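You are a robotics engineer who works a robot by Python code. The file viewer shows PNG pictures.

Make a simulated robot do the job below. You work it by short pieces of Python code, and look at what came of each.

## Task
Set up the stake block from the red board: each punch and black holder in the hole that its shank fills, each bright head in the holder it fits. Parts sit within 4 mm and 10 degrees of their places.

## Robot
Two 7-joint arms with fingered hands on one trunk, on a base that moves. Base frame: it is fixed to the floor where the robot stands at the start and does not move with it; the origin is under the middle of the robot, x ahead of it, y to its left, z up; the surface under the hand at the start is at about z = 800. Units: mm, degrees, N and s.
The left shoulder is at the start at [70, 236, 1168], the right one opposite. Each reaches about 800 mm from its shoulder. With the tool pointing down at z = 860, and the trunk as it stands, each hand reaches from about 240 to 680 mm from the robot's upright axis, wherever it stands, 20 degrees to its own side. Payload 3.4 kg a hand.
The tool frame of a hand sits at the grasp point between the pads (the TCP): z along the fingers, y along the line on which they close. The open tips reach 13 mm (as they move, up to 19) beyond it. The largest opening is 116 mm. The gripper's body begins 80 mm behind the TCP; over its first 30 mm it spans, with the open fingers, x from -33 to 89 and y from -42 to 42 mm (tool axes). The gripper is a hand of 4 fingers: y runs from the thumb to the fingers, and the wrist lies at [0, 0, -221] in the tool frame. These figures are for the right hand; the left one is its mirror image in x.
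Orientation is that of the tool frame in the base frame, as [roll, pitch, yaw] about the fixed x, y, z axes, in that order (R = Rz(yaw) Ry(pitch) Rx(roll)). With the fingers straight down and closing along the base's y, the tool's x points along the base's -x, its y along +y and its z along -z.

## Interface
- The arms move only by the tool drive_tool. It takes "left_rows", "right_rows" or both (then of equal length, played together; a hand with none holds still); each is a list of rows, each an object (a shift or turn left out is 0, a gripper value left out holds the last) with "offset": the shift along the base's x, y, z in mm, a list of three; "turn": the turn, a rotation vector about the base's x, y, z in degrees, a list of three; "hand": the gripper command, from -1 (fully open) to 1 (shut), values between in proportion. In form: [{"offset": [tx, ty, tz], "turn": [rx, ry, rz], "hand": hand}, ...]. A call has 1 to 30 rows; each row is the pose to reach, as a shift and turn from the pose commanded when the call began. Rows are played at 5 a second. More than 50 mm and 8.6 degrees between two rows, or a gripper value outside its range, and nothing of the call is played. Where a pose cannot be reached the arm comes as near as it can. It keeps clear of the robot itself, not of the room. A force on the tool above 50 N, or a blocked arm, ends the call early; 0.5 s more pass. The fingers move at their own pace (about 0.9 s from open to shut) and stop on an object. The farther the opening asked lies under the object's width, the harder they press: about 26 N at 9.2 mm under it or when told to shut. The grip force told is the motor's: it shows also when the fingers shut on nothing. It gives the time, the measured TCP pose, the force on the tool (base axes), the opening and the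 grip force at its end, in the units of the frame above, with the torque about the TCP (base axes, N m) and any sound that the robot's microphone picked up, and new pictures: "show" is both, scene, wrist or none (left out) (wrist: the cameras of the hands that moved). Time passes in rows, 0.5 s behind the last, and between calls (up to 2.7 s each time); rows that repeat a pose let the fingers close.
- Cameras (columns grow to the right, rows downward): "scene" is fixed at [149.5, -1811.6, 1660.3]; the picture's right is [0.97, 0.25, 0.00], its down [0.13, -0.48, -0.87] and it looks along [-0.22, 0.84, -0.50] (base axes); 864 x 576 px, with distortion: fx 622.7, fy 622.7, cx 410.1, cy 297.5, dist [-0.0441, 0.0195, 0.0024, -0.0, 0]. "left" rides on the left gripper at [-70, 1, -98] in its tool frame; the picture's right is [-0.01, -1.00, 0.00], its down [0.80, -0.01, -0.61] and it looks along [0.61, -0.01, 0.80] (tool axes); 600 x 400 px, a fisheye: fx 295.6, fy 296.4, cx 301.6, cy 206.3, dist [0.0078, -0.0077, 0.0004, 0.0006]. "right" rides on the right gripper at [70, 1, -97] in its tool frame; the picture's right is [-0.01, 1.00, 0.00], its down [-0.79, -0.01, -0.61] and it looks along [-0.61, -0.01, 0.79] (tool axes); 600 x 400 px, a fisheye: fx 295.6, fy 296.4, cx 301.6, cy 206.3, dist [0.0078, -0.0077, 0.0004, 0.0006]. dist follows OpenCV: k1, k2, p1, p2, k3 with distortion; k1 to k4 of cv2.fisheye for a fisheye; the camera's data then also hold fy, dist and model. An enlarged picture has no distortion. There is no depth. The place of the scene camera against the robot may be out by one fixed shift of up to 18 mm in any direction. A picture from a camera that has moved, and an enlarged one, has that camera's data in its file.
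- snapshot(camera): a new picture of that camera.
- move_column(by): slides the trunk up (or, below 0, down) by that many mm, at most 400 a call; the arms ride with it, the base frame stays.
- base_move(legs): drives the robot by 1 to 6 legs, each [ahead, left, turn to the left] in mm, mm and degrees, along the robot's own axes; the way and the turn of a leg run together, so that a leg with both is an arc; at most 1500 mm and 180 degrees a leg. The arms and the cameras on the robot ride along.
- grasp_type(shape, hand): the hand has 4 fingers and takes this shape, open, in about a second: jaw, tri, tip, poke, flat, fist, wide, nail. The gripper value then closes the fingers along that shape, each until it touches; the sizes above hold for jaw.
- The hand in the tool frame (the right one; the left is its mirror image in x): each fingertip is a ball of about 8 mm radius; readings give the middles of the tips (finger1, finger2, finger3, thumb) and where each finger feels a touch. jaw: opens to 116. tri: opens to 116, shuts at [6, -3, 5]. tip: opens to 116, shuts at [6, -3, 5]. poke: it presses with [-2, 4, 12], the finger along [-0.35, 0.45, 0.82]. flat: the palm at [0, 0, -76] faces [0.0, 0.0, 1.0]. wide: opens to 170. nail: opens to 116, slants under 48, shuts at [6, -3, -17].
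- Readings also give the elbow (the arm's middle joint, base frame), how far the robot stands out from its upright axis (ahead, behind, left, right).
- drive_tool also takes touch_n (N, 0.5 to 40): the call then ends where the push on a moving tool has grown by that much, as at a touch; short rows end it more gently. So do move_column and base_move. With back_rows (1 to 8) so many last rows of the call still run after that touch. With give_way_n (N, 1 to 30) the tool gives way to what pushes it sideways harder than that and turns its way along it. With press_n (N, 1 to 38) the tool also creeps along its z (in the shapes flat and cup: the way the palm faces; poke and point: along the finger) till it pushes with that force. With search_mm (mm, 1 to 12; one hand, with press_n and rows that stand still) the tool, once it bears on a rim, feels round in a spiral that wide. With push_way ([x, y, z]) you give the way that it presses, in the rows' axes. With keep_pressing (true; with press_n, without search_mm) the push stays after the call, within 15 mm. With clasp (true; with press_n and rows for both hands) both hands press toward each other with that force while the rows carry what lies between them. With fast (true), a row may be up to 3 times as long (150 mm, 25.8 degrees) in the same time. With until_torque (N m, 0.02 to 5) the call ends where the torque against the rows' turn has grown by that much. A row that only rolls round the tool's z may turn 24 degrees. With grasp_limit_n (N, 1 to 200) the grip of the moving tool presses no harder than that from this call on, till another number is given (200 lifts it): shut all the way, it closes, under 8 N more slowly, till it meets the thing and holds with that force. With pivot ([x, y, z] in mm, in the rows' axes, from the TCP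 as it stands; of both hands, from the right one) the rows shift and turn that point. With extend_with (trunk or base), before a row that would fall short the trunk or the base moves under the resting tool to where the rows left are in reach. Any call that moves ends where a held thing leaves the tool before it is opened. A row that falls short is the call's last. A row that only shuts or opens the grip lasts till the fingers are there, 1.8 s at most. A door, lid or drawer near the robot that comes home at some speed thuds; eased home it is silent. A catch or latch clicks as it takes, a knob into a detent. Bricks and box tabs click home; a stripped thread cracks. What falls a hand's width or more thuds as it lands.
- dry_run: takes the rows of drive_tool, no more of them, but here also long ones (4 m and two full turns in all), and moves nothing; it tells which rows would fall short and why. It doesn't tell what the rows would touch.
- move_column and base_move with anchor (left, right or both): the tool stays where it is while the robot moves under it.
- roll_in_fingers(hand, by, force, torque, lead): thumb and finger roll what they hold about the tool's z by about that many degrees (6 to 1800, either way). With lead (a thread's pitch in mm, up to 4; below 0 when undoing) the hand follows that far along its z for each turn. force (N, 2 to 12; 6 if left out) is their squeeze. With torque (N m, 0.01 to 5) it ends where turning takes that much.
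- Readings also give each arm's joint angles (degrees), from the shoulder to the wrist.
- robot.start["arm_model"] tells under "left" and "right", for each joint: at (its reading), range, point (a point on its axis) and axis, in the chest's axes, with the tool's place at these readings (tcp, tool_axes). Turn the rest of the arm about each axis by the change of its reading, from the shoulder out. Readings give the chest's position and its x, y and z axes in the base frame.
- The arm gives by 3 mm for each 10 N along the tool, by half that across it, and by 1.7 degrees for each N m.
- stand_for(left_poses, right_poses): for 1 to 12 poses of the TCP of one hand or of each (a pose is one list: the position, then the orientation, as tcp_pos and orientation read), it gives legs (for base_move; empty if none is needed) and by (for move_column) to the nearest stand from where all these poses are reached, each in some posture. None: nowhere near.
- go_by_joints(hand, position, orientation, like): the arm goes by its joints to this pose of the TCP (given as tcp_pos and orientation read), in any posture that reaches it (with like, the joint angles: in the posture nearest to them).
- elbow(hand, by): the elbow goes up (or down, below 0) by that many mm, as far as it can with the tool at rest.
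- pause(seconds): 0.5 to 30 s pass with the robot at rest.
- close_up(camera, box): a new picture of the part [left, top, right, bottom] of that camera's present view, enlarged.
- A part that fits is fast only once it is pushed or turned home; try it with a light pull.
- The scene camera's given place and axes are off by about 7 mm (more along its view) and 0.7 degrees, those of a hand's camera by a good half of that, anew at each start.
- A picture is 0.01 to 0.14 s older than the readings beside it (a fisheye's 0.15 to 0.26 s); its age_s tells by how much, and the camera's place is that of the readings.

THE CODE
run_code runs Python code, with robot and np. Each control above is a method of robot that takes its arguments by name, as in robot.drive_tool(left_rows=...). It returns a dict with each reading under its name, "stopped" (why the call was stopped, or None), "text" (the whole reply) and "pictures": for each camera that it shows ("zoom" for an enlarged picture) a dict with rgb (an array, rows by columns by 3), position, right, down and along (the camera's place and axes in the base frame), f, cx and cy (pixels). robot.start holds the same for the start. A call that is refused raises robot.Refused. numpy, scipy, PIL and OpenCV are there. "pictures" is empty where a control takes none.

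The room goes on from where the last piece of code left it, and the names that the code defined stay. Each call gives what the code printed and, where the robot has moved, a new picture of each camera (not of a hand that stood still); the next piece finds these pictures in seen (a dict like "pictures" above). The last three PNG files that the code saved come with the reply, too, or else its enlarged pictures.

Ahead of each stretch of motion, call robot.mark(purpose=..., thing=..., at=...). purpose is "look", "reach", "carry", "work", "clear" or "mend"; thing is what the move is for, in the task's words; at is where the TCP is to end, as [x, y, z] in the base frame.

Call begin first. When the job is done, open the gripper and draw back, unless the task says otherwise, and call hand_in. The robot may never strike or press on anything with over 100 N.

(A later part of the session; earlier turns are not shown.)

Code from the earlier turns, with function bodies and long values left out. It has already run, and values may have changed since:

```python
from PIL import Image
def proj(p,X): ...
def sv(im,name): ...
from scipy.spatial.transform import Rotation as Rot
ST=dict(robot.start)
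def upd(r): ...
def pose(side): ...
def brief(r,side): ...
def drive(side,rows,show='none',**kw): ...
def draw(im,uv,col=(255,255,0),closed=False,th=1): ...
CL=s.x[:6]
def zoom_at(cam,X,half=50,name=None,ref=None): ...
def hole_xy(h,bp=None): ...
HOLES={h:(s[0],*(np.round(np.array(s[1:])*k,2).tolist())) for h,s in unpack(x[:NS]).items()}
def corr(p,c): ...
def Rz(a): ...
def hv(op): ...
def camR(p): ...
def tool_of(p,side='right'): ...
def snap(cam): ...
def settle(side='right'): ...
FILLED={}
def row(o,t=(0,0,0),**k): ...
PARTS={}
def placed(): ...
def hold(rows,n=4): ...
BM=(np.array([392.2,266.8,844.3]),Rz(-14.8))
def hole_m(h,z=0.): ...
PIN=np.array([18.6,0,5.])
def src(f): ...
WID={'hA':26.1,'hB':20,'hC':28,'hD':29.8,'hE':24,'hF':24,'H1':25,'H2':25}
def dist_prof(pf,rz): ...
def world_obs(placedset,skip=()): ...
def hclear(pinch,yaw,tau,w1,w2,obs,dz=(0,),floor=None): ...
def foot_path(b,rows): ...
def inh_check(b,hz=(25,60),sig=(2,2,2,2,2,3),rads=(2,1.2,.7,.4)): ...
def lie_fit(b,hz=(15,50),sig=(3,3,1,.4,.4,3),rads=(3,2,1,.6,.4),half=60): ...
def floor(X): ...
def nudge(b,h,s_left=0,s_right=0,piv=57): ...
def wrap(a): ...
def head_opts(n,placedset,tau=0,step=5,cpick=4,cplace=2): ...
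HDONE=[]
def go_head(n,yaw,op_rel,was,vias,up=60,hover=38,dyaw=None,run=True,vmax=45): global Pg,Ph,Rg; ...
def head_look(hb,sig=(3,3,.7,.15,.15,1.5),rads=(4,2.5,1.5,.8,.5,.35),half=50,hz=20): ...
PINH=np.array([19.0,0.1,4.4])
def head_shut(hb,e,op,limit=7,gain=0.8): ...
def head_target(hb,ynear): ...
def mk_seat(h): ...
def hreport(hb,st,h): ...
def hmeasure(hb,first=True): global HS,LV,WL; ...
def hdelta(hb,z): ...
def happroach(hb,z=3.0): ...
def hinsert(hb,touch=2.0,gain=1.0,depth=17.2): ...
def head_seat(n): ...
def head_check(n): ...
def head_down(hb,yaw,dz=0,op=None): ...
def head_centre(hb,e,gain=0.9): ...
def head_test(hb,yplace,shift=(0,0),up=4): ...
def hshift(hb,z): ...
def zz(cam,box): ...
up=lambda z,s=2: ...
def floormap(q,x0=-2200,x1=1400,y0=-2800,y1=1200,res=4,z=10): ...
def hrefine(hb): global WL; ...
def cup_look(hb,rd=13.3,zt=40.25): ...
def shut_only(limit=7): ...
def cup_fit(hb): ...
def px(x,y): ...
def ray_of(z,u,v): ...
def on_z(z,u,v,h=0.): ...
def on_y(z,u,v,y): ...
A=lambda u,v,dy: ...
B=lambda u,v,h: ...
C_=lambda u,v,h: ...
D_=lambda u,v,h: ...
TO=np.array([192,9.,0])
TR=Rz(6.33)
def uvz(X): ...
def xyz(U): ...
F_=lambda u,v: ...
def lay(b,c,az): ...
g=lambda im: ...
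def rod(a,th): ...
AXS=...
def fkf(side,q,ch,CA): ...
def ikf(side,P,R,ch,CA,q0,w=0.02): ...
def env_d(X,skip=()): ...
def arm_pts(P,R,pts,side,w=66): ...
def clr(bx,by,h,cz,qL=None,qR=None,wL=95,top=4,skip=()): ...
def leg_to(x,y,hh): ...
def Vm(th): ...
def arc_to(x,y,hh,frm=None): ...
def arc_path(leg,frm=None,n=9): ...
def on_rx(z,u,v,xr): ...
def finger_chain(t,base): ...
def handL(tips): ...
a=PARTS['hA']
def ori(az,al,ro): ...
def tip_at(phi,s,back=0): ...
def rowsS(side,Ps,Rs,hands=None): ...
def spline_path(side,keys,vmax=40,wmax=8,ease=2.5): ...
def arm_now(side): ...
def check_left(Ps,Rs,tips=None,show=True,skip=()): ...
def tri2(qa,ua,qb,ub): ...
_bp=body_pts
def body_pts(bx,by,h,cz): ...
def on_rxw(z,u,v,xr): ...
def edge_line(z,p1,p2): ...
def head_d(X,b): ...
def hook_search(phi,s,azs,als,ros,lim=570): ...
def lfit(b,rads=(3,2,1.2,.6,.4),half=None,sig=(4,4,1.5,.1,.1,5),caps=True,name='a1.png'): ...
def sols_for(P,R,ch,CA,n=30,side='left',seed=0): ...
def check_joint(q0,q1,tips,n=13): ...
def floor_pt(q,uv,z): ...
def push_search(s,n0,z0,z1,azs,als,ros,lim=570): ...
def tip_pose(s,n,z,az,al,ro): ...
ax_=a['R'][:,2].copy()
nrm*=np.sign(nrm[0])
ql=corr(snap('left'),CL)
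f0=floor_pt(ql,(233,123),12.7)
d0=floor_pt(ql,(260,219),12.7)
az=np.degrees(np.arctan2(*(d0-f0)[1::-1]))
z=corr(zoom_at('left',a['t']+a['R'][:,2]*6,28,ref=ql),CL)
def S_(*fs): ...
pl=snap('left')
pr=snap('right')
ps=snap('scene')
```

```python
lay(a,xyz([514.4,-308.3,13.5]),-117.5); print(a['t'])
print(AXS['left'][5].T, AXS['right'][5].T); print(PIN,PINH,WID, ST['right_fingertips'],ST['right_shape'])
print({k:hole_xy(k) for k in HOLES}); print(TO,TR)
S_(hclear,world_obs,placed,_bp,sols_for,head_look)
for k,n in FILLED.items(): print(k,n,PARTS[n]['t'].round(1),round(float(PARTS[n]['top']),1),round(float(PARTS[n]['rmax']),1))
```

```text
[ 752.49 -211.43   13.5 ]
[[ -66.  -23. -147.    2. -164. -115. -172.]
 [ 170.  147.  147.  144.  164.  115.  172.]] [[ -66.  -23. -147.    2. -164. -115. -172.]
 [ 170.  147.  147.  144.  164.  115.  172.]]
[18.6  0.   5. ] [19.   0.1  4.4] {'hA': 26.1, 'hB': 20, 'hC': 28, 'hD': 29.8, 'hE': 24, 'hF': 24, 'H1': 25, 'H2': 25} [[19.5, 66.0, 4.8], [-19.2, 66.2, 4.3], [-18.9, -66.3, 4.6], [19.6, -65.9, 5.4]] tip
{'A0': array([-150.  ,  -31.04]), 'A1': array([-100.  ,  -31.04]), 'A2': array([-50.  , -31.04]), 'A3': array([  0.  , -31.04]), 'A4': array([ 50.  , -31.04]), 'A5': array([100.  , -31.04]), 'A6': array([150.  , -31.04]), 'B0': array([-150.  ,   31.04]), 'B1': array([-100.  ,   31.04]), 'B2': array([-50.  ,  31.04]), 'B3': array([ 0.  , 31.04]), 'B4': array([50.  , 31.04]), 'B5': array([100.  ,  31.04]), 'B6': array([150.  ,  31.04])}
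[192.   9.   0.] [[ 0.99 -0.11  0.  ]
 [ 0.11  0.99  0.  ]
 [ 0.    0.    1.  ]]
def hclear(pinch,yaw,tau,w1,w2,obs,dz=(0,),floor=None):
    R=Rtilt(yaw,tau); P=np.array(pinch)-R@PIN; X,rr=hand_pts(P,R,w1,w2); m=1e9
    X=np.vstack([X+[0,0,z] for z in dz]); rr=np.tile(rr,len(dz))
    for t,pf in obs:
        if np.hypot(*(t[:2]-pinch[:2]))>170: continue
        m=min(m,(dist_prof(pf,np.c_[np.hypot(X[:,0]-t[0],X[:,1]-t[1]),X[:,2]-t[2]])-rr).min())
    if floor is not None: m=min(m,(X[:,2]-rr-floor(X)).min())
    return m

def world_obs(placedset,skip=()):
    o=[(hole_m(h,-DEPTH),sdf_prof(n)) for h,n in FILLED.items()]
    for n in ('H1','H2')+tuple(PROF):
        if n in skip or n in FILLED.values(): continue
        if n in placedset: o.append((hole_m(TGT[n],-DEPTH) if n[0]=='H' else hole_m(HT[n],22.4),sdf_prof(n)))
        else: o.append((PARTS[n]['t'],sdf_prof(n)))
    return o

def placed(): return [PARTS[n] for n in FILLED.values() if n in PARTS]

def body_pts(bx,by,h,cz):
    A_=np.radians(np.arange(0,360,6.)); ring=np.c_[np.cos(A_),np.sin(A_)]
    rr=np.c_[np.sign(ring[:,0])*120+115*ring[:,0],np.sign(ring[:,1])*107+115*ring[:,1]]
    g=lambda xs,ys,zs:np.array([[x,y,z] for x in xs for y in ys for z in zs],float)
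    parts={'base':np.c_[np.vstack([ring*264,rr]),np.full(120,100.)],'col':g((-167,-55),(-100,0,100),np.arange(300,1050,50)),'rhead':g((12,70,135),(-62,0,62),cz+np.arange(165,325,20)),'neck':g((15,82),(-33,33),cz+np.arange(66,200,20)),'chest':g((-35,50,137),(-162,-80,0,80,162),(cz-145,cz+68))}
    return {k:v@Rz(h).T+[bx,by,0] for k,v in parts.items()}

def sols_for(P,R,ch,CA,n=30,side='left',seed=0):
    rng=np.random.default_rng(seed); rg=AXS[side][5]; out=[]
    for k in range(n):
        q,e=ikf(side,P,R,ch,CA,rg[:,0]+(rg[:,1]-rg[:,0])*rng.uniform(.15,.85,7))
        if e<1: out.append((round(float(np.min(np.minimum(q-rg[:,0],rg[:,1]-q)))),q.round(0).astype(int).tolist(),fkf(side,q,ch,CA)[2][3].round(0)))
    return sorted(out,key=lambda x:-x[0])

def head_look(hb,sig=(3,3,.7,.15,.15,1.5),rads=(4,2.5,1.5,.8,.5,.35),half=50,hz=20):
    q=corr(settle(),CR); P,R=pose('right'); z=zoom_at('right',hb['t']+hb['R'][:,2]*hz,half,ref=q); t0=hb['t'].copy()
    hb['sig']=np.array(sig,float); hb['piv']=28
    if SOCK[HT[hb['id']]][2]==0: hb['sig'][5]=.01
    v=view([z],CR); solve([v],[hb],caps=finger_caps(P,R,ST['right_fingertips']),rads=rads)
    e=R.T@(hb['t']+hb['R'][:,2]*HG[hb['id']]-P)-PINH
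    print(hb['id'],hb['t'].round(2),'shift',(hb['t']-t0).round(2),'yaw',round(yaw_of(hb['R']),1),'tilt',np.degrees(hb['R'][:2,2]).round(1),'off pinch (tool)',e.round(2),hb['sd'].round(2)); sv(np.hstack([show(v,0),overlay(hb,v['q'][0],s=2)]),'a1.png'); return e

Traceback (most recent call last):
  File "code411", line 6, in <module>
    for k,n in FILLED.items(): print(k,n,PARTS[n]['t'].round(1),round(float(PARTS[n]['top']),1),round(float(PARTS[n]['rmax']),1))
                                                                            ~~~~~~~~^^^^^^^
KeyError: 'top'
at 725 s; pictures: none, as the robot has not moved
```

```python
PL=np.array([19,0,4.4])
OBS=world_obs(['H1','H2']+HDONE,skip=('hA',))
def tipsL(w,w2=None):
    w2=w if w2 is None else w2
    return [[-19,w2,5],[19,w,4.4],[19,-w,4.4],[-19,-w2,5]]
def insL(az,z=899.7,tilt=0):
    R=ori(az,0,90); return np.r_[hole_m('B0')[:2],z]-R@PL,R
def hclrL(P,R,tips):
    X,r,id_=handL(tips); X=P+X@R.T; out=[]
    for t,pf in OBS:
        d=dist_prof(pf,np.c_[np.hypot(X[:,0]-t[0],X[:,1]-t[1]),X[:,2]-t[2]])-r; out.append((round(float(d.min()),1),(BM[1].T@(t-BM[0]))[:2].round(0).tolist()))
    return sorted(out)[:2]
print(ori(-15,0,90).round(2))
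for az in (10,0,-15,-30,-45,-55,-60,-70):
    P,R=insL(az); print(az,hclrL(P,R,tipsL(21.3,8)),hclrL(P,R,tipsL(29,29)))
for az in (-15,-30,-45,-52):
    P,R=insL(az,925); best=[]
    for bx in (-380,-300,-220):
      for by in (200,300,400):
        for h in (0,-20):
            ch_=np.array([bx,by,1200.]); q,e=ikf('left',P,R,ch_,Rz(h),np.array([27,42,-67,96,111,40,28.]))
            rg=AXS['left'][5]; m=np.min(np.minimum(q-rg[:,0],rg[:,1]-q))
            if e<1: best.append((round(m),bx,by,h,q.round(0).astype(int).tolist(),clr(bx,by,h,1200,q,top=2)))
    print('az',az); 
    for b_ in sorted(best,key=lambda x:-x[0])[:4]: print('  ',b_)
```

```text
[[-0.    0.26  0.97]
 [-0.    0.97 -0.26]
 [-1.   -0.    0.  ]]
10 [(-3.6, [-150.0, -31.0]), (10.4, [-150.0, 31.0])] [(-6.2, [-150.0, -31.0]), (14.9, [-150.0, 31.0])]
0 [(5.3, [-150.0, -31.0]), (10.4, [-150.0, 31.0])] [(2.0, [-150.0, -31.0]), (14.9, [-150.0, 31.0])]
-15 [(10.4, [-150.0, 31.0]), (16.4, [-150.0, -31.0])] [(12.1, [-150.0, -31.0]), (14.9, [-150.0, 31.0])]
-30 [(10.4, [-150.0, 31.0]), (24.3, [-150.0, -31.0])] [(14.9, [-150.0, 31.0]), (18.6, [-150.0, -31.0])]
-45 [(10.4, [-150.0, 31.0]), (27.0, [-100.0, 31.0])] [(14.9, [-150.0, 31.0]), (23.4, [-150.0, -31.0])]
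-55 [(10.4, [-150.0, 31.0]), (23.3, [-100.0, 31.0])] [(14.9, [-150.0, 31.0]), (21.9, [-100.0, 31.0])]
-60 [(10.4, [-150.0, 31.0]), (21.6, [-100.0, 31.0])] [(14.9, [-150.0, 31.0]), (19.5, [-100.0, 31.0])]
-70 [(10.4, [-150.0, 31.0]), (18.4, [-100.0, 31.0])] [(14.7, [-100.0, 31.0]), (14.9, [-150.0, 31.0])]
az -15
   (42, -380, 200, 0, [35, 41, -65, 94, 122, 35, 21], [(79, 'base', 'scrap'), (96, 'lefthand', 'top')])
   (39, -300, 300, 0, [29, 32, -70, 105, 124, 50, 6], [(96, 'lefthand', 'top'), (117, 'leftarm', 'wallL')])
   (39, -220, 400, 0, [21, 16, -75, 104, 117, 61, -4], [(96, 'lefthand', 'top'), (97, 'leftarm', 'wallL')])
   (38, -380, 300, 0, [37, 25, -68, 87, 126, 41, 11], [(96, 'lefthand', 'top'), (111, 'base', 'scrap')])
az -30
   (55, -380, 200, 0, [42, 47, -72, 89, 92, 22, 58], [(79, 'base', 'scrap'), (96, 'lefthand', 'top')])
   (52, -380, 300, 0, [40, 32, -69, 86, 112, 23, 29], [(96, 'lefthand', 'top'), (111, 'base', 'scrap')])
   (40, -300, 400, 0, [36, 23, -75, 95, 124, 38, 8], [(62, 'leftarm', 'wallL'), (96, 'lefthand', 'top')])
   (39, -380, 400, 0, [43, 16, -72, 76, 119, 28, 19], [(90, 'leftarm', 'wallL'), (96, 'lefthand', 'top')])
az -45
   (51, -380, 300, 0, [61, 36, -96, 78, 77, 26, 85], [(96, 'lefthand', 'top'), (98, 'leftarm', 'top')])
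   (51, -300, 400, 0, [39, 29, -74, 93, 108, 18, 29], [(37, 'leftarm', 'wallL'), (96, 'lefthand', 'top')])
   (49, -380, 400, -20, [34, 50, -65, 95, 103, 24, 44], [(43, 'leftarm', 'wallL'), (96, 'lefthand', 'top')])
   (48, -380, 200, -20, [35, 79, -76, 96, 68, 38, 95], [(68, 'base', 'scrap'), (96, 'lefthand', 'top')])
az -52
   (54, -380, 200, -20, [42, 78, -82, 90, 53, 42, 110], [(68, 'base', 'scrap'), (93, 'leftarm', 'top')])
   (54, -300, 400, 0, [50, 31, -85, 90, 87, 18, 60], [(29, 'leftarm', 'wallL'), (93, 'leftarm', 'top')])
   (53, -380, 400, -20, [45, 53, -77, 91, 85, 24, 69], [(42, 'leftarm', 'wallL'), (93, 'leftarm', 'top')])
   (50, -380, 300, -20, [47, 68, -84, 94, 68, 32, 91], [(88, 'leftarm', 'wallL'), (93, 'leftarm', 'top')])
at 725 s; pictures: none, as the robot has not moved
```

```python
q,ch,CA=arm_now('left'); settle('left'); P,R=pose('left')
G=a['t']+a['R'][:,2]*32.5
Rg=ori(-27.5,90,180); Pg=G-Rg@PL; Ph=Pg+[0,0,55]
print('grip TCP',Pg.round(1),uvz(Pg).round(0))
Pu=P+[-14,8,62]; qu,e=ikf('left',Pu,R,ch,CA,q); print('up',qu.round(0),e)
qh,e=ikf('left',Ph,Rg,ch,CA,np.array([6,88,-64,62,124,-40,16.])); print('hover',qh.round(0),e)
qg,e=ikf('left',Pg,Rg,ch,CA,qh); print('grip',qg.round(0),e)
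check_joint(qu,qh,ST['left_fingertips'])
print('open at hover'); check_joint(qh,qg,tipsL(66,66),n=3)
for s in sols_for(Ph,Rg,ch,CA,n=30)[:10]: print(s)
```

```text
grip TCP [ 728.7 -257.1   17.9] [ 504. -324.   18.]
up [ 10. 108. -83. 101.  -1. -19. -42.] 0.00416225420046728
hover [  6. 100. -65.  77. 125. -38.  21.] 0.005546686833486094
grip [  6.  89. -65.  67. 121. -38.  20.] 0.002719196957512808
0.0 [ 520. -311.   82.] 80 shelf 67 [ 365. -157.  557.]
0.08 [ 537. -309.   84.] 73 shelf 69 [ 365. -159.  554.]
0.17 [ 550. -305.   86.] 66 shelf 71 [ 366. -161.  551.]
0.25 [ 561. -299.   87.] 62 shelf 72 [ 366. -162.  548.]
0.33 [ 567. -293.   86.] 62 legRR 72 [ 367. -164.  545.]
0.42 [ 570. -287.   85.] 63 shelf 70 [ 367. -165.  543.]
0.5 [ 569. -283.   83.] 56 shelf 68 [ 367. -166.  540.]
0.58 [ 564. -281.   80.] 50 shelf 65 [ 368. -168.  537.]
0.67 [ 556. -282.   77.] 45 shelf 62 [ 368. -169.  534.]
0.75 [ 545. -286.   74.] 39 shelf 59 [ 368. -170.  531.]
0.83 [ 532. -294.   72.] 35 shelf 57 [ 369. -171.  529.]
0.92 [ 518. -307.   71.] 30 shelf 56 [ 369. -173.  526.]
1.0 [ 504. -324.   73.] 27 shelf 58 [ 369. -174.  523.]
open at hover
0.0 [ 504. -324.   73.] 27 shelf 59 [ 369. -174.  523.]
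0.5 [ 505. -324.   46.] 21 shelf 32 [ 370. -177.  497.]
1.0 [ 504. -324.   18.] 21 shelf 4 [ 368. -180.  471.]
(48, [36, 99, -90, 77, 116, -42, 24], array([ 577., -106.,  511.]))
(28, [74, 26, 119, 77, -80, -66, -52], array([ 467., -345.,  424.]))
(26, [-24, 42, 45, 77, 46, -89, 16], array([496., -62., 319.]))
(24, [-21, 39, 47, 77, 42, -91, 14], array([489., -70., 308.]))
(23, [40, 17, 92, 77, -41, -92, -37], array([ 426., -289.,  307.]))
(21, [-16, 36, 50, 77, 35, -94, 10], array([478., -84., 294.]))
(18, [88, 35, 129, 77, 82, 53, 128], array([ 496., -333.,  476.]))
(17, [-7, 30, 56, 77, 23, -98, 3], array([ 461., -113.,  276.]))
(16, [-5, 29, 57, 77, 20, -99, 2], array([ 458., -118.,  274.]))
(16, [90, 36, 131, 77, 79, 50, 128], array([ 501., -329.,  484.]))
at 725 s; pictures: none, as the robot has not moved
```

```python
robot.mark(purpose='mend',thing='cylinder head on the floor',at=[float(x) for x in Pg])
rows=[row(np.array([-14,8,62])*np.array([s1,s1,s2])) for s1,s2 in ((.3,.06),(.7,.28),(.92,.62),(1,.9),(1,1))]
r=drive('left',rows)
q,ch,CA=arm_now('left'); qh,e=ikf('left',Ph,Rg,ch,CA,np.array([6,88,-64,62,124,-40,16.])); print(qh.round(0),e,ch)
r=upd(robot.go_by_joints(hand='left',position=[float(x) for x in Ph],orientation=Rot.from_matrix(Rg).as_euler('xyz',degrees=True).tolist(),like=[float(x) for x in qh])); brief(r,'left')
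print(r['text'][:300])
```

```text
t 727.0 stop None | pos [743.9, -243.8, 83.0] ori [-149.5, 3.9, -124.7] F [-0.6, -0.3, 0.3] open 0.0 gf 0.0 q [9.7, 108.0, -83.1, 101.1, -2.2, -18.7, -40.1]
[  6. 100. -65.  77. 125. -38.  21.] 0.00550647569143228 [ 62.7 -91.5 500.7]
t 729.6 stop None | pos [729.4, -256.9, 74.0] ori [180.0, 0.0, 62.7] F [-0.3, 0.1, 0.1] open 0.0 gf 0.0 q [11.1, 99.5, -69.5, 77.2, 123.5, -38.4, 21.2]
time_s: 729.6
left_tcp_pos: [729.4, -256.9, 74.0]
left_orientation: [180.0, 0.0, 62.7]
left_contact_force: [-0.3, 0.1, 0.1]
left_ft_torque: [0.04, -0.02, -0.01]
left_opening: 0.0
left_gripper_force: 0.0
left_shape: poke
left_fingertips: [[-19.6, 12.7, -21.2], [18.5, 12.8, -20.6], [18.7, -11.5, -21.3
at 730 s; pictures: scene, left
```

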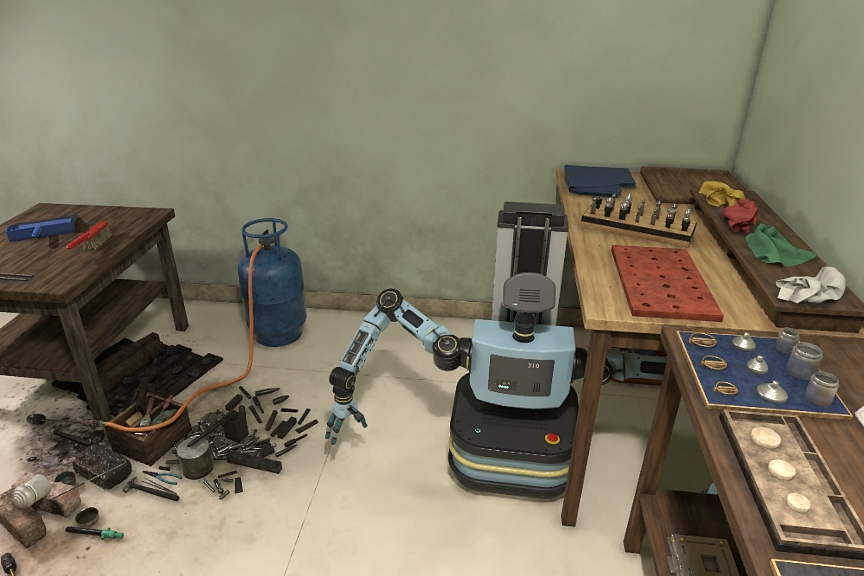

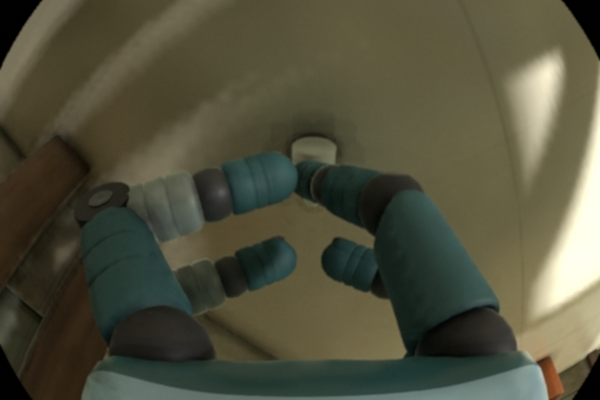

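```python
r=upd(robot.grasp_type(shape='jaw',hand='left')); brief(r,'left'); print(r['left_fingertips'])
v=lfit(a,rads=(5,3,2,1.2,.6,.4),sig=(5,5,.5,.1,.1,5),half=55)
```

```text
t 730.5 stop None | pos [729.5, -256.8, 74.0] ori [179.9, 0.0, 62.7] F [-0.4, 0.5, 0.0] open 114.5 gf 0.1 q [11.1, 99.5, -69.6, 77.2, 123.6, -38.4, 21.1]
[[-19.7, 62.6, 5.4], [19.0, 62.7, 5.5], [19.1, -61.6, 4.2], [-15.9, -62.3, 6.4]]
v0/part n141 med0.08 in99%
foot [ 531.6 -275.8   12.4] centre [ 513.  -303.1   12.3] az -118.0 el -0.1 in tool [21.15 -3.73 58.52] [0.04 0.09 0.15 0.09 0.1  0.13]
at 731 s; pictures: scene, left, a1.png
```

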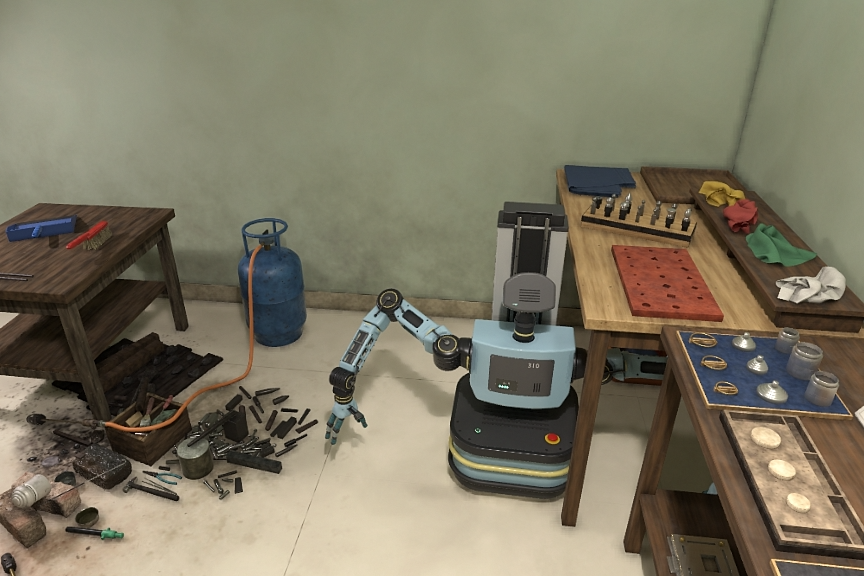

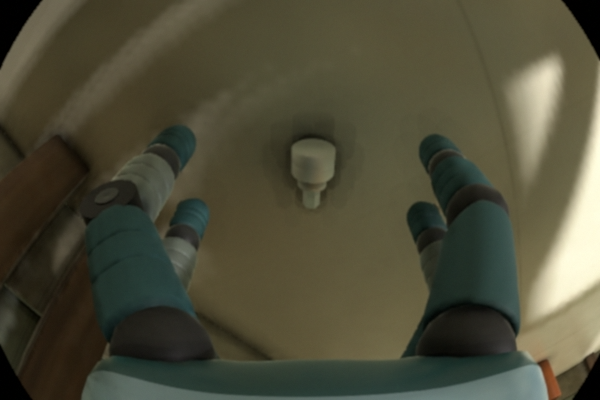

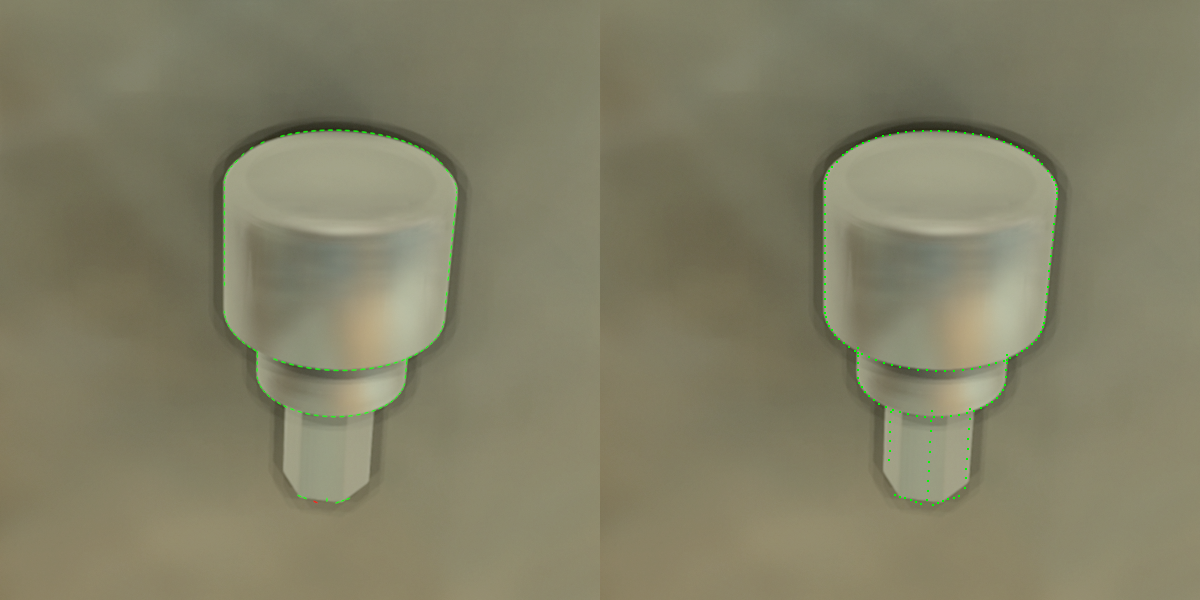

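```python
def roll_of(b,zt):
    # angle of a hex vertex from the direction zt, about the part's axis (mod 60)
    l=b['R'].T@zt; return (-np.degrees(np.arctan2(l[1],l[0])))%60
t0,R0=a['t'].copy(),a['R'].copy()
for r0 in (22,38):
    a['t'],a['R']=t0.copy(),R0@Rz(r0)
    v=lfit(a,rads=(1,.6,.4,.3),sig=(2,2,1,6,6,3),half=40); print('roll',roll_of(a,np.array([0,0,1.])).round(1))
```

```text
v0/part n165 med0.07 in100%
foot [ 531.8 -275.5   11.5] centre [ 513.2 -302.8   11.6] az -117.9 el 0.2 in tool [21.52 -3.71 59.17] [0.05 0.09 0.16 0.29 0.47 0.08]
roll 21.0
v0/part n149 med0.06 in99%
foot [ 531.7 -275.7   12.3] centre [ 513.1 -302.9   12. ] az -118.0 el -0.5 in tool [21.32 -3.73 58.83] [0.05 0.09 0.16 0.88 1.75 0.09]
roll 32.3
at 731 s; pictures: a1.png
```

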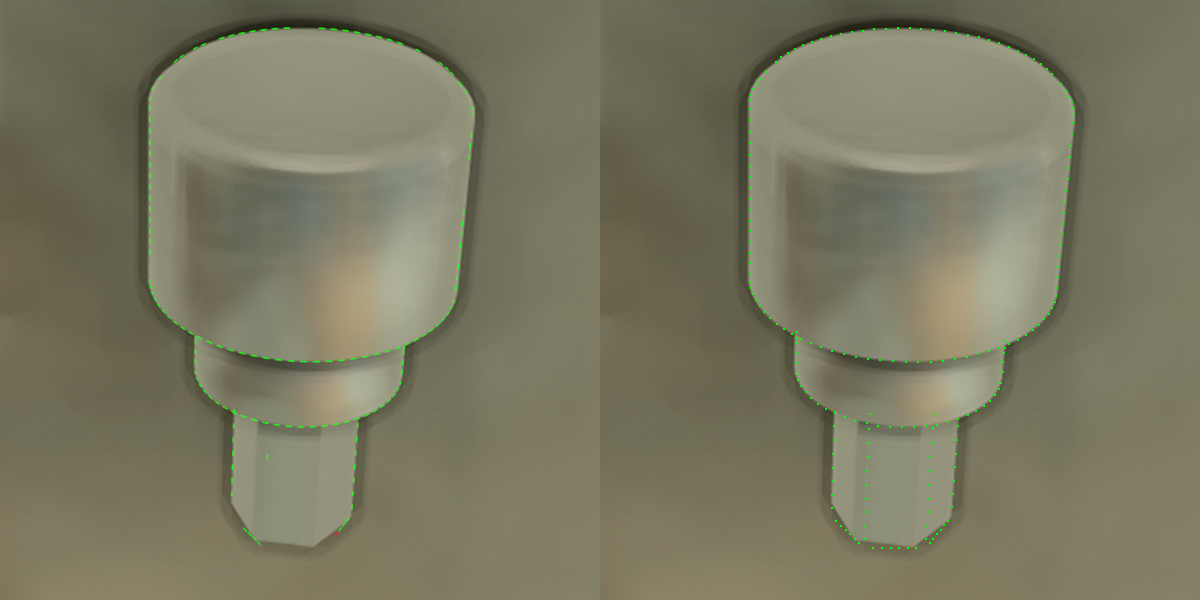

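```python
a['t'],a['R']=t0.copy(),R0@Rz(21); v=lfit(a,rads=(.6,.4,.3),sig=(2,2,1,3,3,3),half=40); print('roll',roll_of(a,np.array([0,0,1.])).round(1))
u=a['R'][:,2]; azp=np.degrees(np.arctan2(u[1],u[0]))+90
G=a['t']+u*32.5; G[2]=13.2
Rg=Rot.from_rotvec(-3*u,degrees=True).as_matrix()@ori(azp,90,180); Pg=G-Rg@PL; print('roll in hand',roll_of(a,-Rg[:,2]).round(1),Pg.round(1))
Ps,Rs=spline_path('left',[(Pg+[0,0,26],Rg),(Pg+[0,0,3],Rg)],vmax=11,wmax=3,ease=2.5)
o=check_left(Ps,Rs,tips=tipsL(29,29))
n=len(Ps); hands=np.interp(np.arange(n),[0,n*.55],[hv(100),hv(42)])
robot.mark(purpose='mend',thing='cylinder head on the floor',at=[float(x) for x in Pg])
r=drive('left',hold(rowsS('left',Ps,Rs,hands),4)); print(r['left_fingertips'],r.get('left_touch'))
v=lfit(a,rads=(3,2,1.2,.6,.4,.3),sig=(3,3,2,3,3,3),half=50); P,R=pose('left'); print('roll',roll_of(a,-R[:,2]).round(1))
```

```text
v0/part n171 med0.07 in100%
foot [ 531.8 -275.5   11.6] centre [ 513.2 -302.8   11.7] az -118.0 el 0.3 in tool [21.48 -3.73 59.1 ] [0.05 0.09 0.16 0.28 0.45 0.08]
roll 21.1
roll in hand 24.1 [ 727.  -251.8   17.6]
0 0 26 shelf 54 [11, 98, -69, 76, 123, -39, 21] [370, -171, 516]
1 0 24 shelf 46 [11, 96, -69, 74, 123, -40, 20] [370, -172, 509]
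2 0 21 shelf 36 [11, 94, -69, 71, 124, -42, 18] [370, -174, 497]
3 0 20 shelf 26 [11, 92, -69, 68, 124, -42, 17] [369, -177, 487]
4 0 20 shelf 16 [11, 90, -69, 66, 123, -42, 17] [368, -179, 477]
5 0 20 shelf 9 [11, 88, -69, 65, 123, -42, 16] [368, -180, 471]
6 0 20 shelf 5 [11, 88, -69, 64, 123, -42, 16] [367, -180, 468]
3 0 20 shelf 26 [11, 92, -69, 68, 124, -42, 17] [369, -177, 487]
6 0 20 shelf 5 [11, 88, -69, 64, 123, -42, 16] [367, -180, 468]
t 733.0 stop None | pos [727.6, -252.7, 23.5] ori [-176.7, -0.1, 62.1] F [0.2, 0.1, -0.2] open 41.7 gf 0.1 q [11.1, 88.5, -69.2, 64.6, 124.1, -42.1, 15.9]
[[-19.1, 28.8, 5.0], [18.4, 29.1, 5.4], [18.9, -28.8, 5.1], [-19.3, -29.3, 3.9]] None
v0/part n169 med0.07 in100%
foot [ 532.9 -275.6   14. ] centre [ 514.3 -302.8   14.3] az -118.0 el 0.5 in tool [17.85  1.31  8.83] [0.04 0.09 0.11 0.31 0.53 0.08]
roll 24.3
at 733 s; pictures: scene, left, a1.png
```

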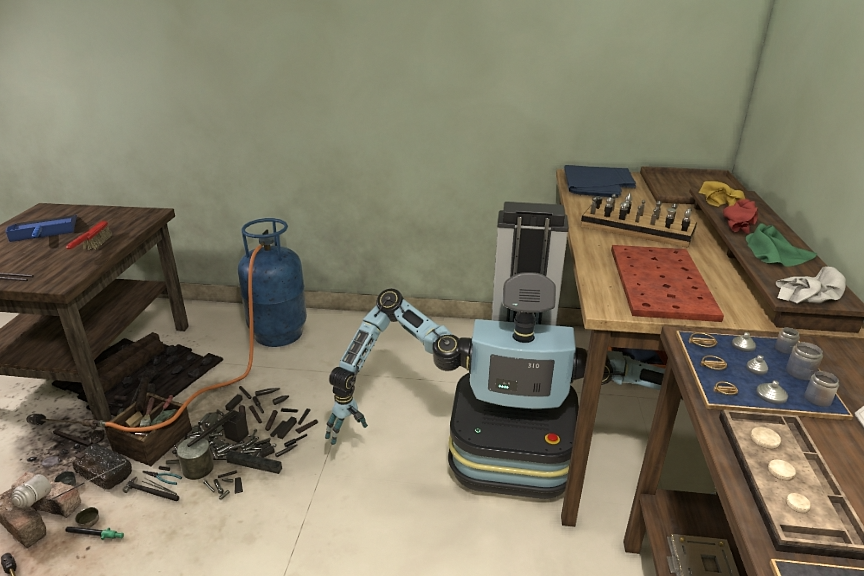

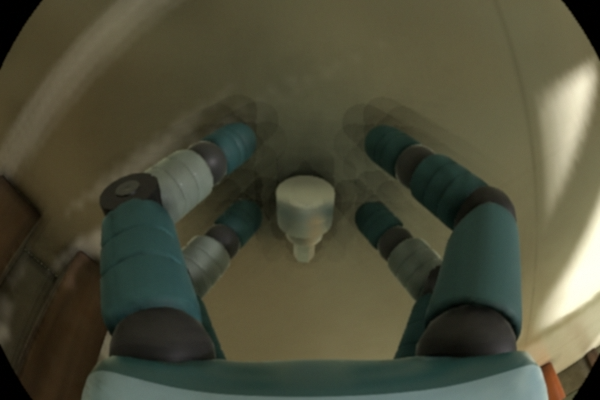

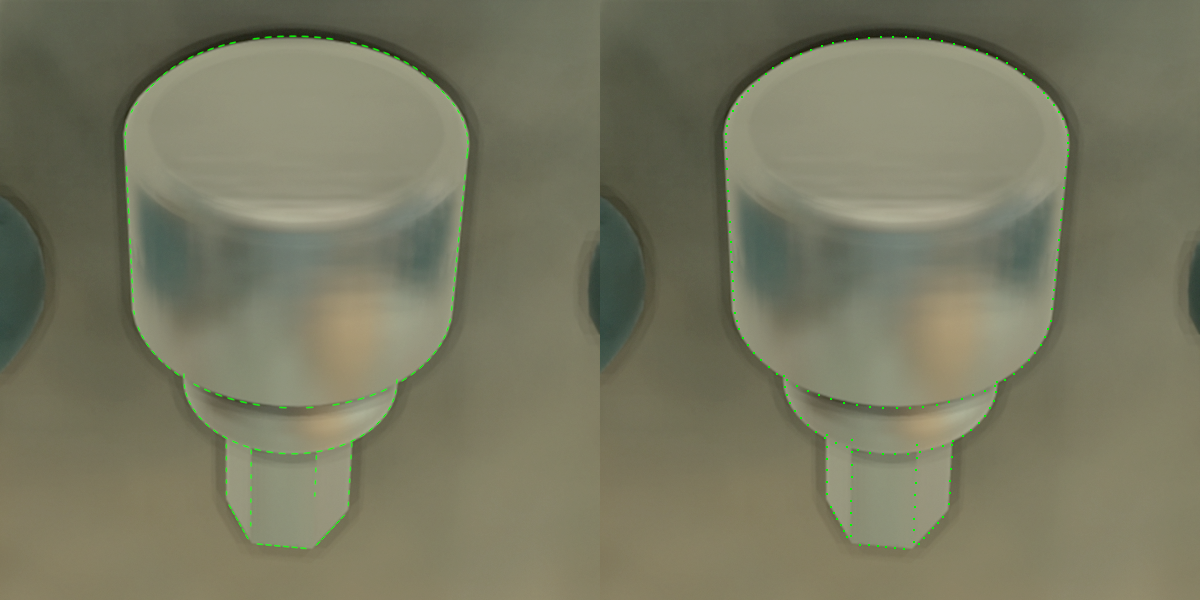

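```python
def offL(b,s=32.5,tgt=np.array([19,0,4.7])):
    P,R=pose('left'); return R.T@(b['t']+b['R'][:,2]*s-P)-tgt
e=offL(a); P,R=pose('left'); o=R@e*0.95; op=34.6
r=drive('left',[row(o*.5),row(o),row(o,hand=hv(op)),row(o,hand=hv(op)),row(o),row(o),row(o)]); print(r['left_fingertips'],r.get('left_touch'))
settle('left'); v=lfit(a,rads=(3,2,1.2,.6,.4,.3),sig=(3,3,3,3,3,3),half=55); P,R=pose('left'); print('roll',roll_of(a,-R[:,2]).round(1),'off',offL(a).round(2),'axis in tool',(R.T@a['R'][:,2]).round(3))
```

```text
t 734.9 stop None | pos [726.9, -253.0, 20.1] ori [-176.7, -0.1, 62.1] F [1.1, 0.5, -0.1] open 33.5 gf 0.1 q [11.3, 87.5, -69.0, 63.5, 123.7, -42.2, 15.7]
[[-18.8, 25.1, 4.9], [19.1, 24.6, 4.3], [19.0, -25.2, 4.7], [-19.6, -24.1, 5.2]] None
v0/part n154 med0.06 in100%
foot [ 533.7 -277.    12.4] centre [ 515.1 -304.2   12.8] az -118.0 el 0.7 in tool [18.47  0.94  4.62] [0.05 0.09 0.12 0.3  0.49 0.07]
roll 21.7 off [-0.03  0.94 -0.07] axis in tool [-1.   -0.   -0.01]
at 735 s; pictures: scene, left, a1.png
```

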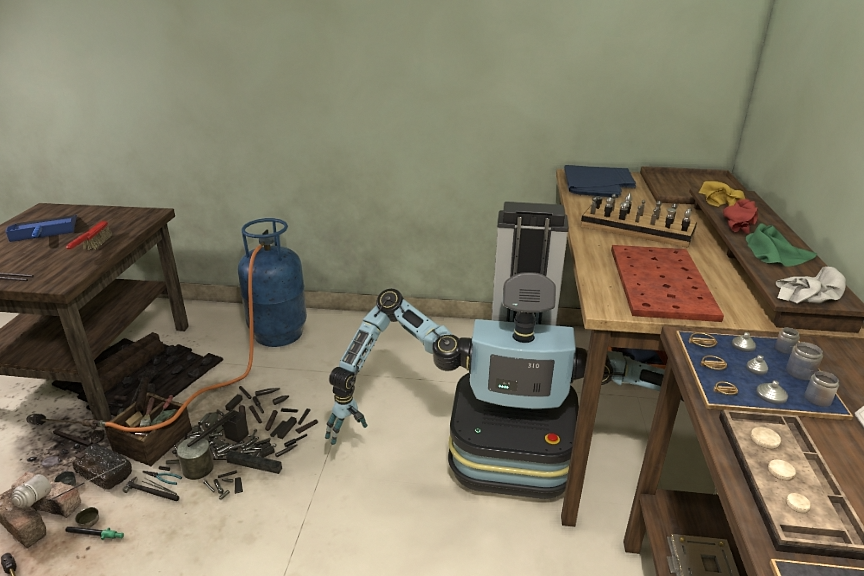

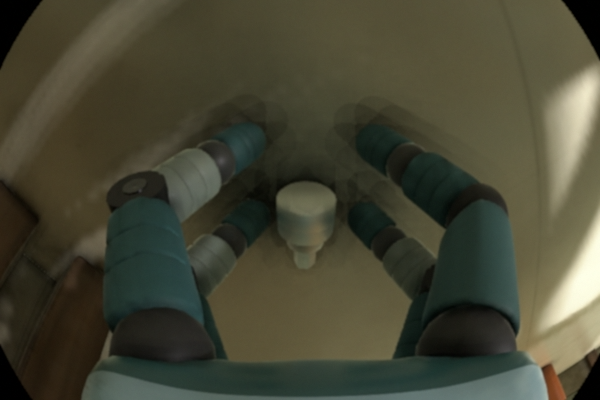

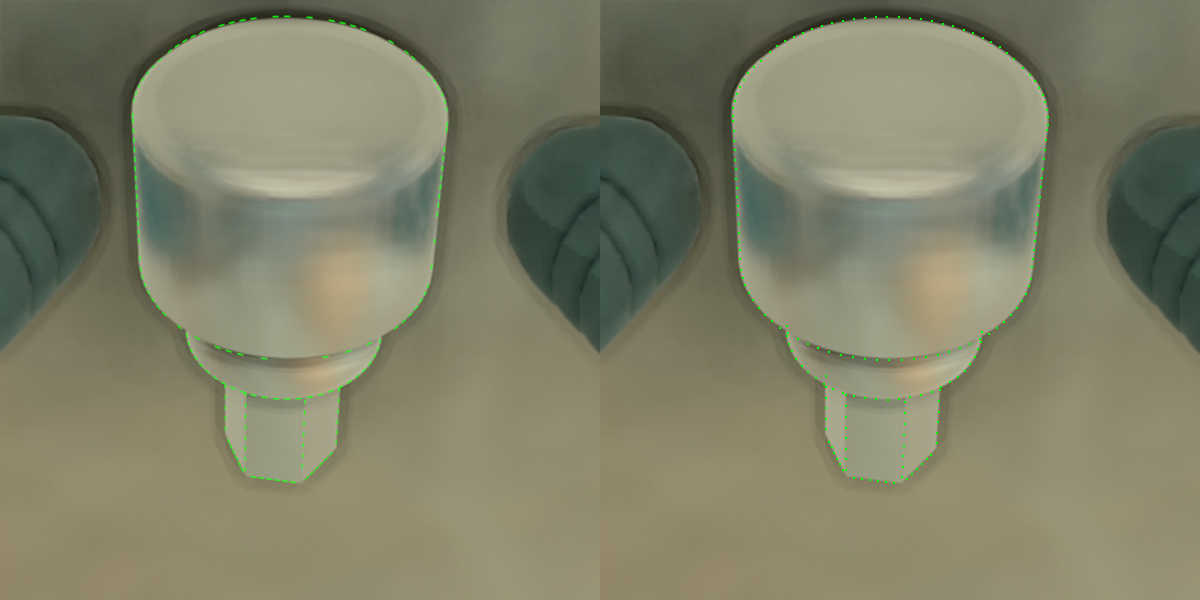

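```python
r=drive('left',[row([0,0,0],hand=1)]*4,grasp_limit_n=7.5)
for k in range(3):
    print('tips',r['left_fingertips'],'touch',r.get('left_touch'))
    if r['left_gripper_force']>6 and r.get('left_touch'): break
    r=drive('left',[row([0,0,0],hand=1)]*3,grasp_limit_n=7.5)
print(r['text'][-700:])
v=lfit(a,rads=(2,1.2,.6,.4,.3),sig=(3,3,3,3,3,3),half=55); P,R=pose('left'); print('roll',roll_of(a,-R[:,2]).round(1),'off',offL(a).round(2),'axis in tool',(R.T@a['R'][:,2]).round(3))
```

```text
t 737.1 stop None | pos [726.9, -253.1, 20.0] ori [-176.7, -0.1, 62.1] F [-0.1, -0.2, -1.0] open 3.2 gf 7.8 q [11.2, 87.4, -69.0, 63.5, 123.7, -42.2, 15.7]
tips [[-20.0, 8.2, 4.2], [18.6, 19.0, 4.1], [18.7, -18.4, 3.6], [-19.6, -2.9, 4.1]] touch [None, [19.0, 13.5, 4.4], [19.8, -13.3, 4.3], None]
]
right_contact_force: [0.0, 0.4, 0.2]
right_mean force: [0.13, 0.06, -0.09]
right_ft_torque: [0.0, 0.01, -0.02]
right_opening: 116.2
right_gripper_force: 0.0
right_shape: tip
right_fingertips: [[19.5, 66.0, 4.8], [-19.2, 66.2, 4.3], [-18.9, -66.3, 4.6], [19.6, -65.9, 5.4]]
right_joint angles: [66.6, 135.2, -104.1, 114.1, -86.0, 55.4, -164.2]
right_elbow: [-392.3, -38.5, 565.4]
left joints allow a turn about the tool's z of: [180.0, -150.0]
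trunk travel left (down, up): [-8.0, 932.0]
robot x, y, heading: [60.1, -92.2, -85.1]
stands out: [310.0, 263.0, 712.0, 648.0]
chest position: [62.9, -90.5, 502.6]
chest axes: [[0.0876, -0.9962, -0.0003], [0.9962, 0.0876, -0.0004], [0.0004, -0.0002, 1.0]]
v0/part n126 med0.05 in100%
foot [ 533.1 -276.1   12.2] centre [ 514.5 -303.4   12.5] az -118.0 el 0.4 in tool [18.83 -0.01  4.84] [0.05 0.1  0.12 0.33 0.54 0.09]
roll 24.5 off [ 0.33 -0.01  0.14] axis in tool [-1.   -0.   -0.01]
at 737 s; pictures: scene, left, a1.png
```

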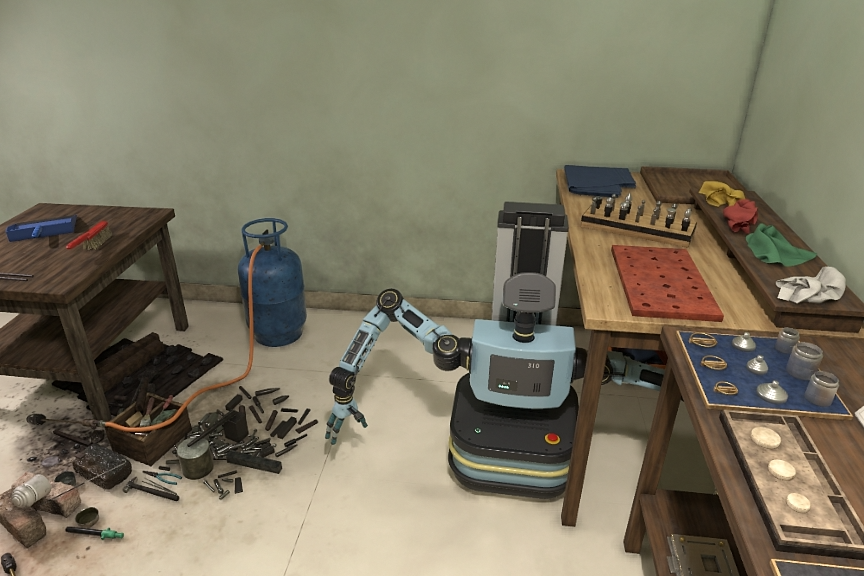

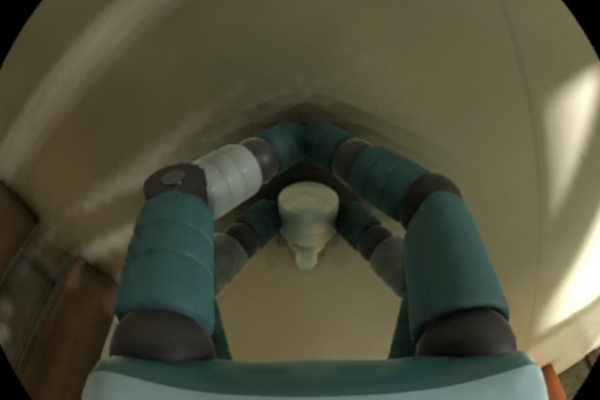

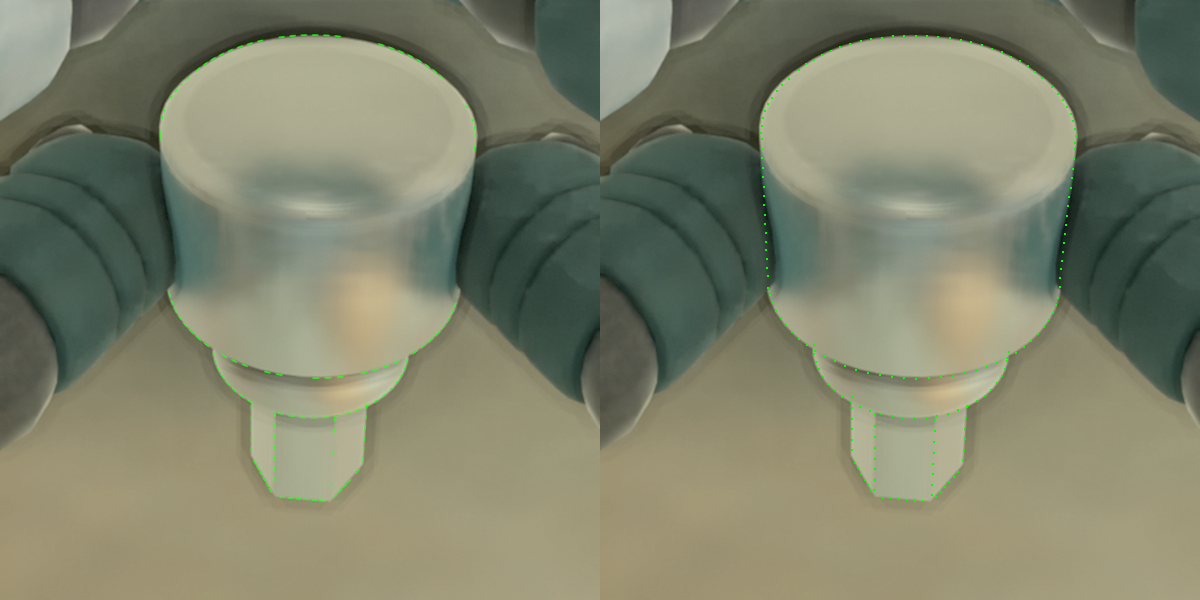

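```python
P,R=pose('left'); a['inh']=(R.T@(a['t']-P),R.T@a['R']); INH0=a['inh']
ps=snap('scene'); im=ps['rgb'].copy()
Pr,Rr_=pose('right'); print(Pr)
ud=TR[:,0]
for k in range(0,501,50):
    X=Pr-ud*k; A_=proj(ps,np.r_[X[:2],0]); B_=proj(ps,np.r_[X[:2],160]); draw(im,[A_,B_],(255,0,0))
    C_0=np.r_[np.array(ST['robot x, y, heading'][:2])-ud[:2]*k,0]
C_0=np.r_[np.array(ST['robot x, y, heading'][:2])-ud[:2]*450,0]
draw(im,[proj(ps,C_0+320*np.array([np.cos(t),np.sin(t),0])) for t in np.linspace(0,2*np.pi,40)],(0,0,255))
draw(im,[proj(ps,C_0+660*np.array([np.cos(t),np.sin(t),0])) for t in np.linspace(0,2*np.pi,60)],(0,160,0))
sv(np.array(Image.fromarray(im).resize((1728,1152),Image.LANCZOS)),'a1.png')
q,ch,CA=arm_now('left'); print(q,ch)
for az in (-118,-90,-60,-30,0):
  best=[]
  for u_ in (250,300,350,400,450):
    for v_ in (-230,-170,-110):
      R2=ori(az,0,90); P2=xyz([u_,v_,60])-R2@PL
      q2,e=ikf('left',P2,R2,ch,CA,q); rg=AXS['left'][5]; m=np.min(np.minimum(q2-rg[:,0],rg[:,1]-q2))
      if e<1: best.append((round(m),u_,v_,q2.round(0).astype(int).tolist(),uvz(fkf('left',q2,ch,CA)[2][5]).round(0).tolist(),uvz(fkf('left',q2,ch,CA)[2][3]).round(0).tolist()))
  print(az); [print('  ',b_) for b_ in sorted(best,key=lambda x:-x[0])[:4]]
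```

```text
[-502.6 -264.4  173.3]
[ 11.2  87.4 -69.   63.5 123.7 -42.2  15.7] [ 62.9 -90.5 502.6]
-118
   (0, 250, -230, [-55, 29, 16, 63, 164, -90, -59], [377.0, -44.0, 79.0], [238.0, 16.0, 344.0])
   (0, 250, -170, [-57, 28, 15, 56, 164, -99, -64], [377.0, 16.0, 79.0], [233.0, 24.0, 348.0])
   (0, 300, -230, [-47, 33, 16, 48, 164, -99, -56], [427.0, -44.0, 79.0], [256.0, -16.0, 330.0])
   (0, 300, -170, [-47, 33, 14, 37, 164, -109, -62], [427.0, 16.0, 79.0], [253.0, -15.0, 327.0])
-90
   (9, 300, -230, [-28, 63, -79, 70, 78, 106, 82], [325.0, -6.0, 79.0], [329.0, -98.0, 369.0])
   (7, 350, -230, [-27, 63, -79, 60, 81, 108, 92], [375.0, -6.0, 79.0], [327.0, -98.0, 365.0])
   (6, 400, -230, [-26, 58, -79, 43, 84, 109, 104], [425.0, -6.0, 79.0], [315.0, -94.0, 349.0])
   (0, 250, -230, [-59, 4, 28, 78, 164, -75, -59], [275.0, -6.0, 79.0], [133.0, 62.0, 340.0])
-60
   (14, 450, -230, [-34, 63, -65, 65, 105, 101, 95], [359.0, -23.0, 79.0], [330.0, -90.0, 375.0])
   (13, 250, -230, [-46, 50, -52, 90, 84, 102, 61], [159.0, -23.0, 79.0], [292.0, -35.0, 353.0])
   (11, 400, -230, [-35, 63, -65, 75, 103, 104, 86], [309.0, -23.0, 79.0], [330.0, -88.0, 376.0])
   (10, 450, -170, [-39, 57, -65, 57, 104, 105, 101], [359.0, 37.0, 79.0], [314.0, -64.0, 363.0])
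-30
   (13, 450, -230, [-37, 63, -52, 86, 127, 102, 78], [268.0, -96.0, 79.0], [331.0, -90.0, 377.0])
   (10, 450, -170, [-45, 60, -50, 82, 124, 105, 84], [268.0, -36.0, 79.0], [323.0, -65.0, 377.0])
   (9, 400, -230, [-39, 59, -50, 91, 122, 106, 70], [218.0, -96.0, 79.0], [320.0, -76.0, 366.0])
   (9, 450, -110, [-50, 54, -49, 75, 121, 106, 90], [268.0, 24.0, 79.0], [308.0, -37.0, 375.0])
0
   (15, 450, -170, [-51, 42, -15, 92, 128, 100, 59], [226.0, -145.0, 79.0], [275.0, -15.0, 350.0])
   (13, 400, -170, [-52, 33, -15, 95, 119, 102, 54], [176.0, -145.0, 79.0], [243.0, 4.0, 336.0])
   (9, 350, -230, [-41, 28, -19, 97, 114, 106, 43], [126.0, -205.0, 79.0], [220.0, -18.0, 300.0])
   (9, 350, -170, [-50, 28, -18, 97, 113, 106, 51], [126.0, -145.0, 79.0], [219.0, 11.0, 323.0])
at 737 s; pictures: a1.png
```

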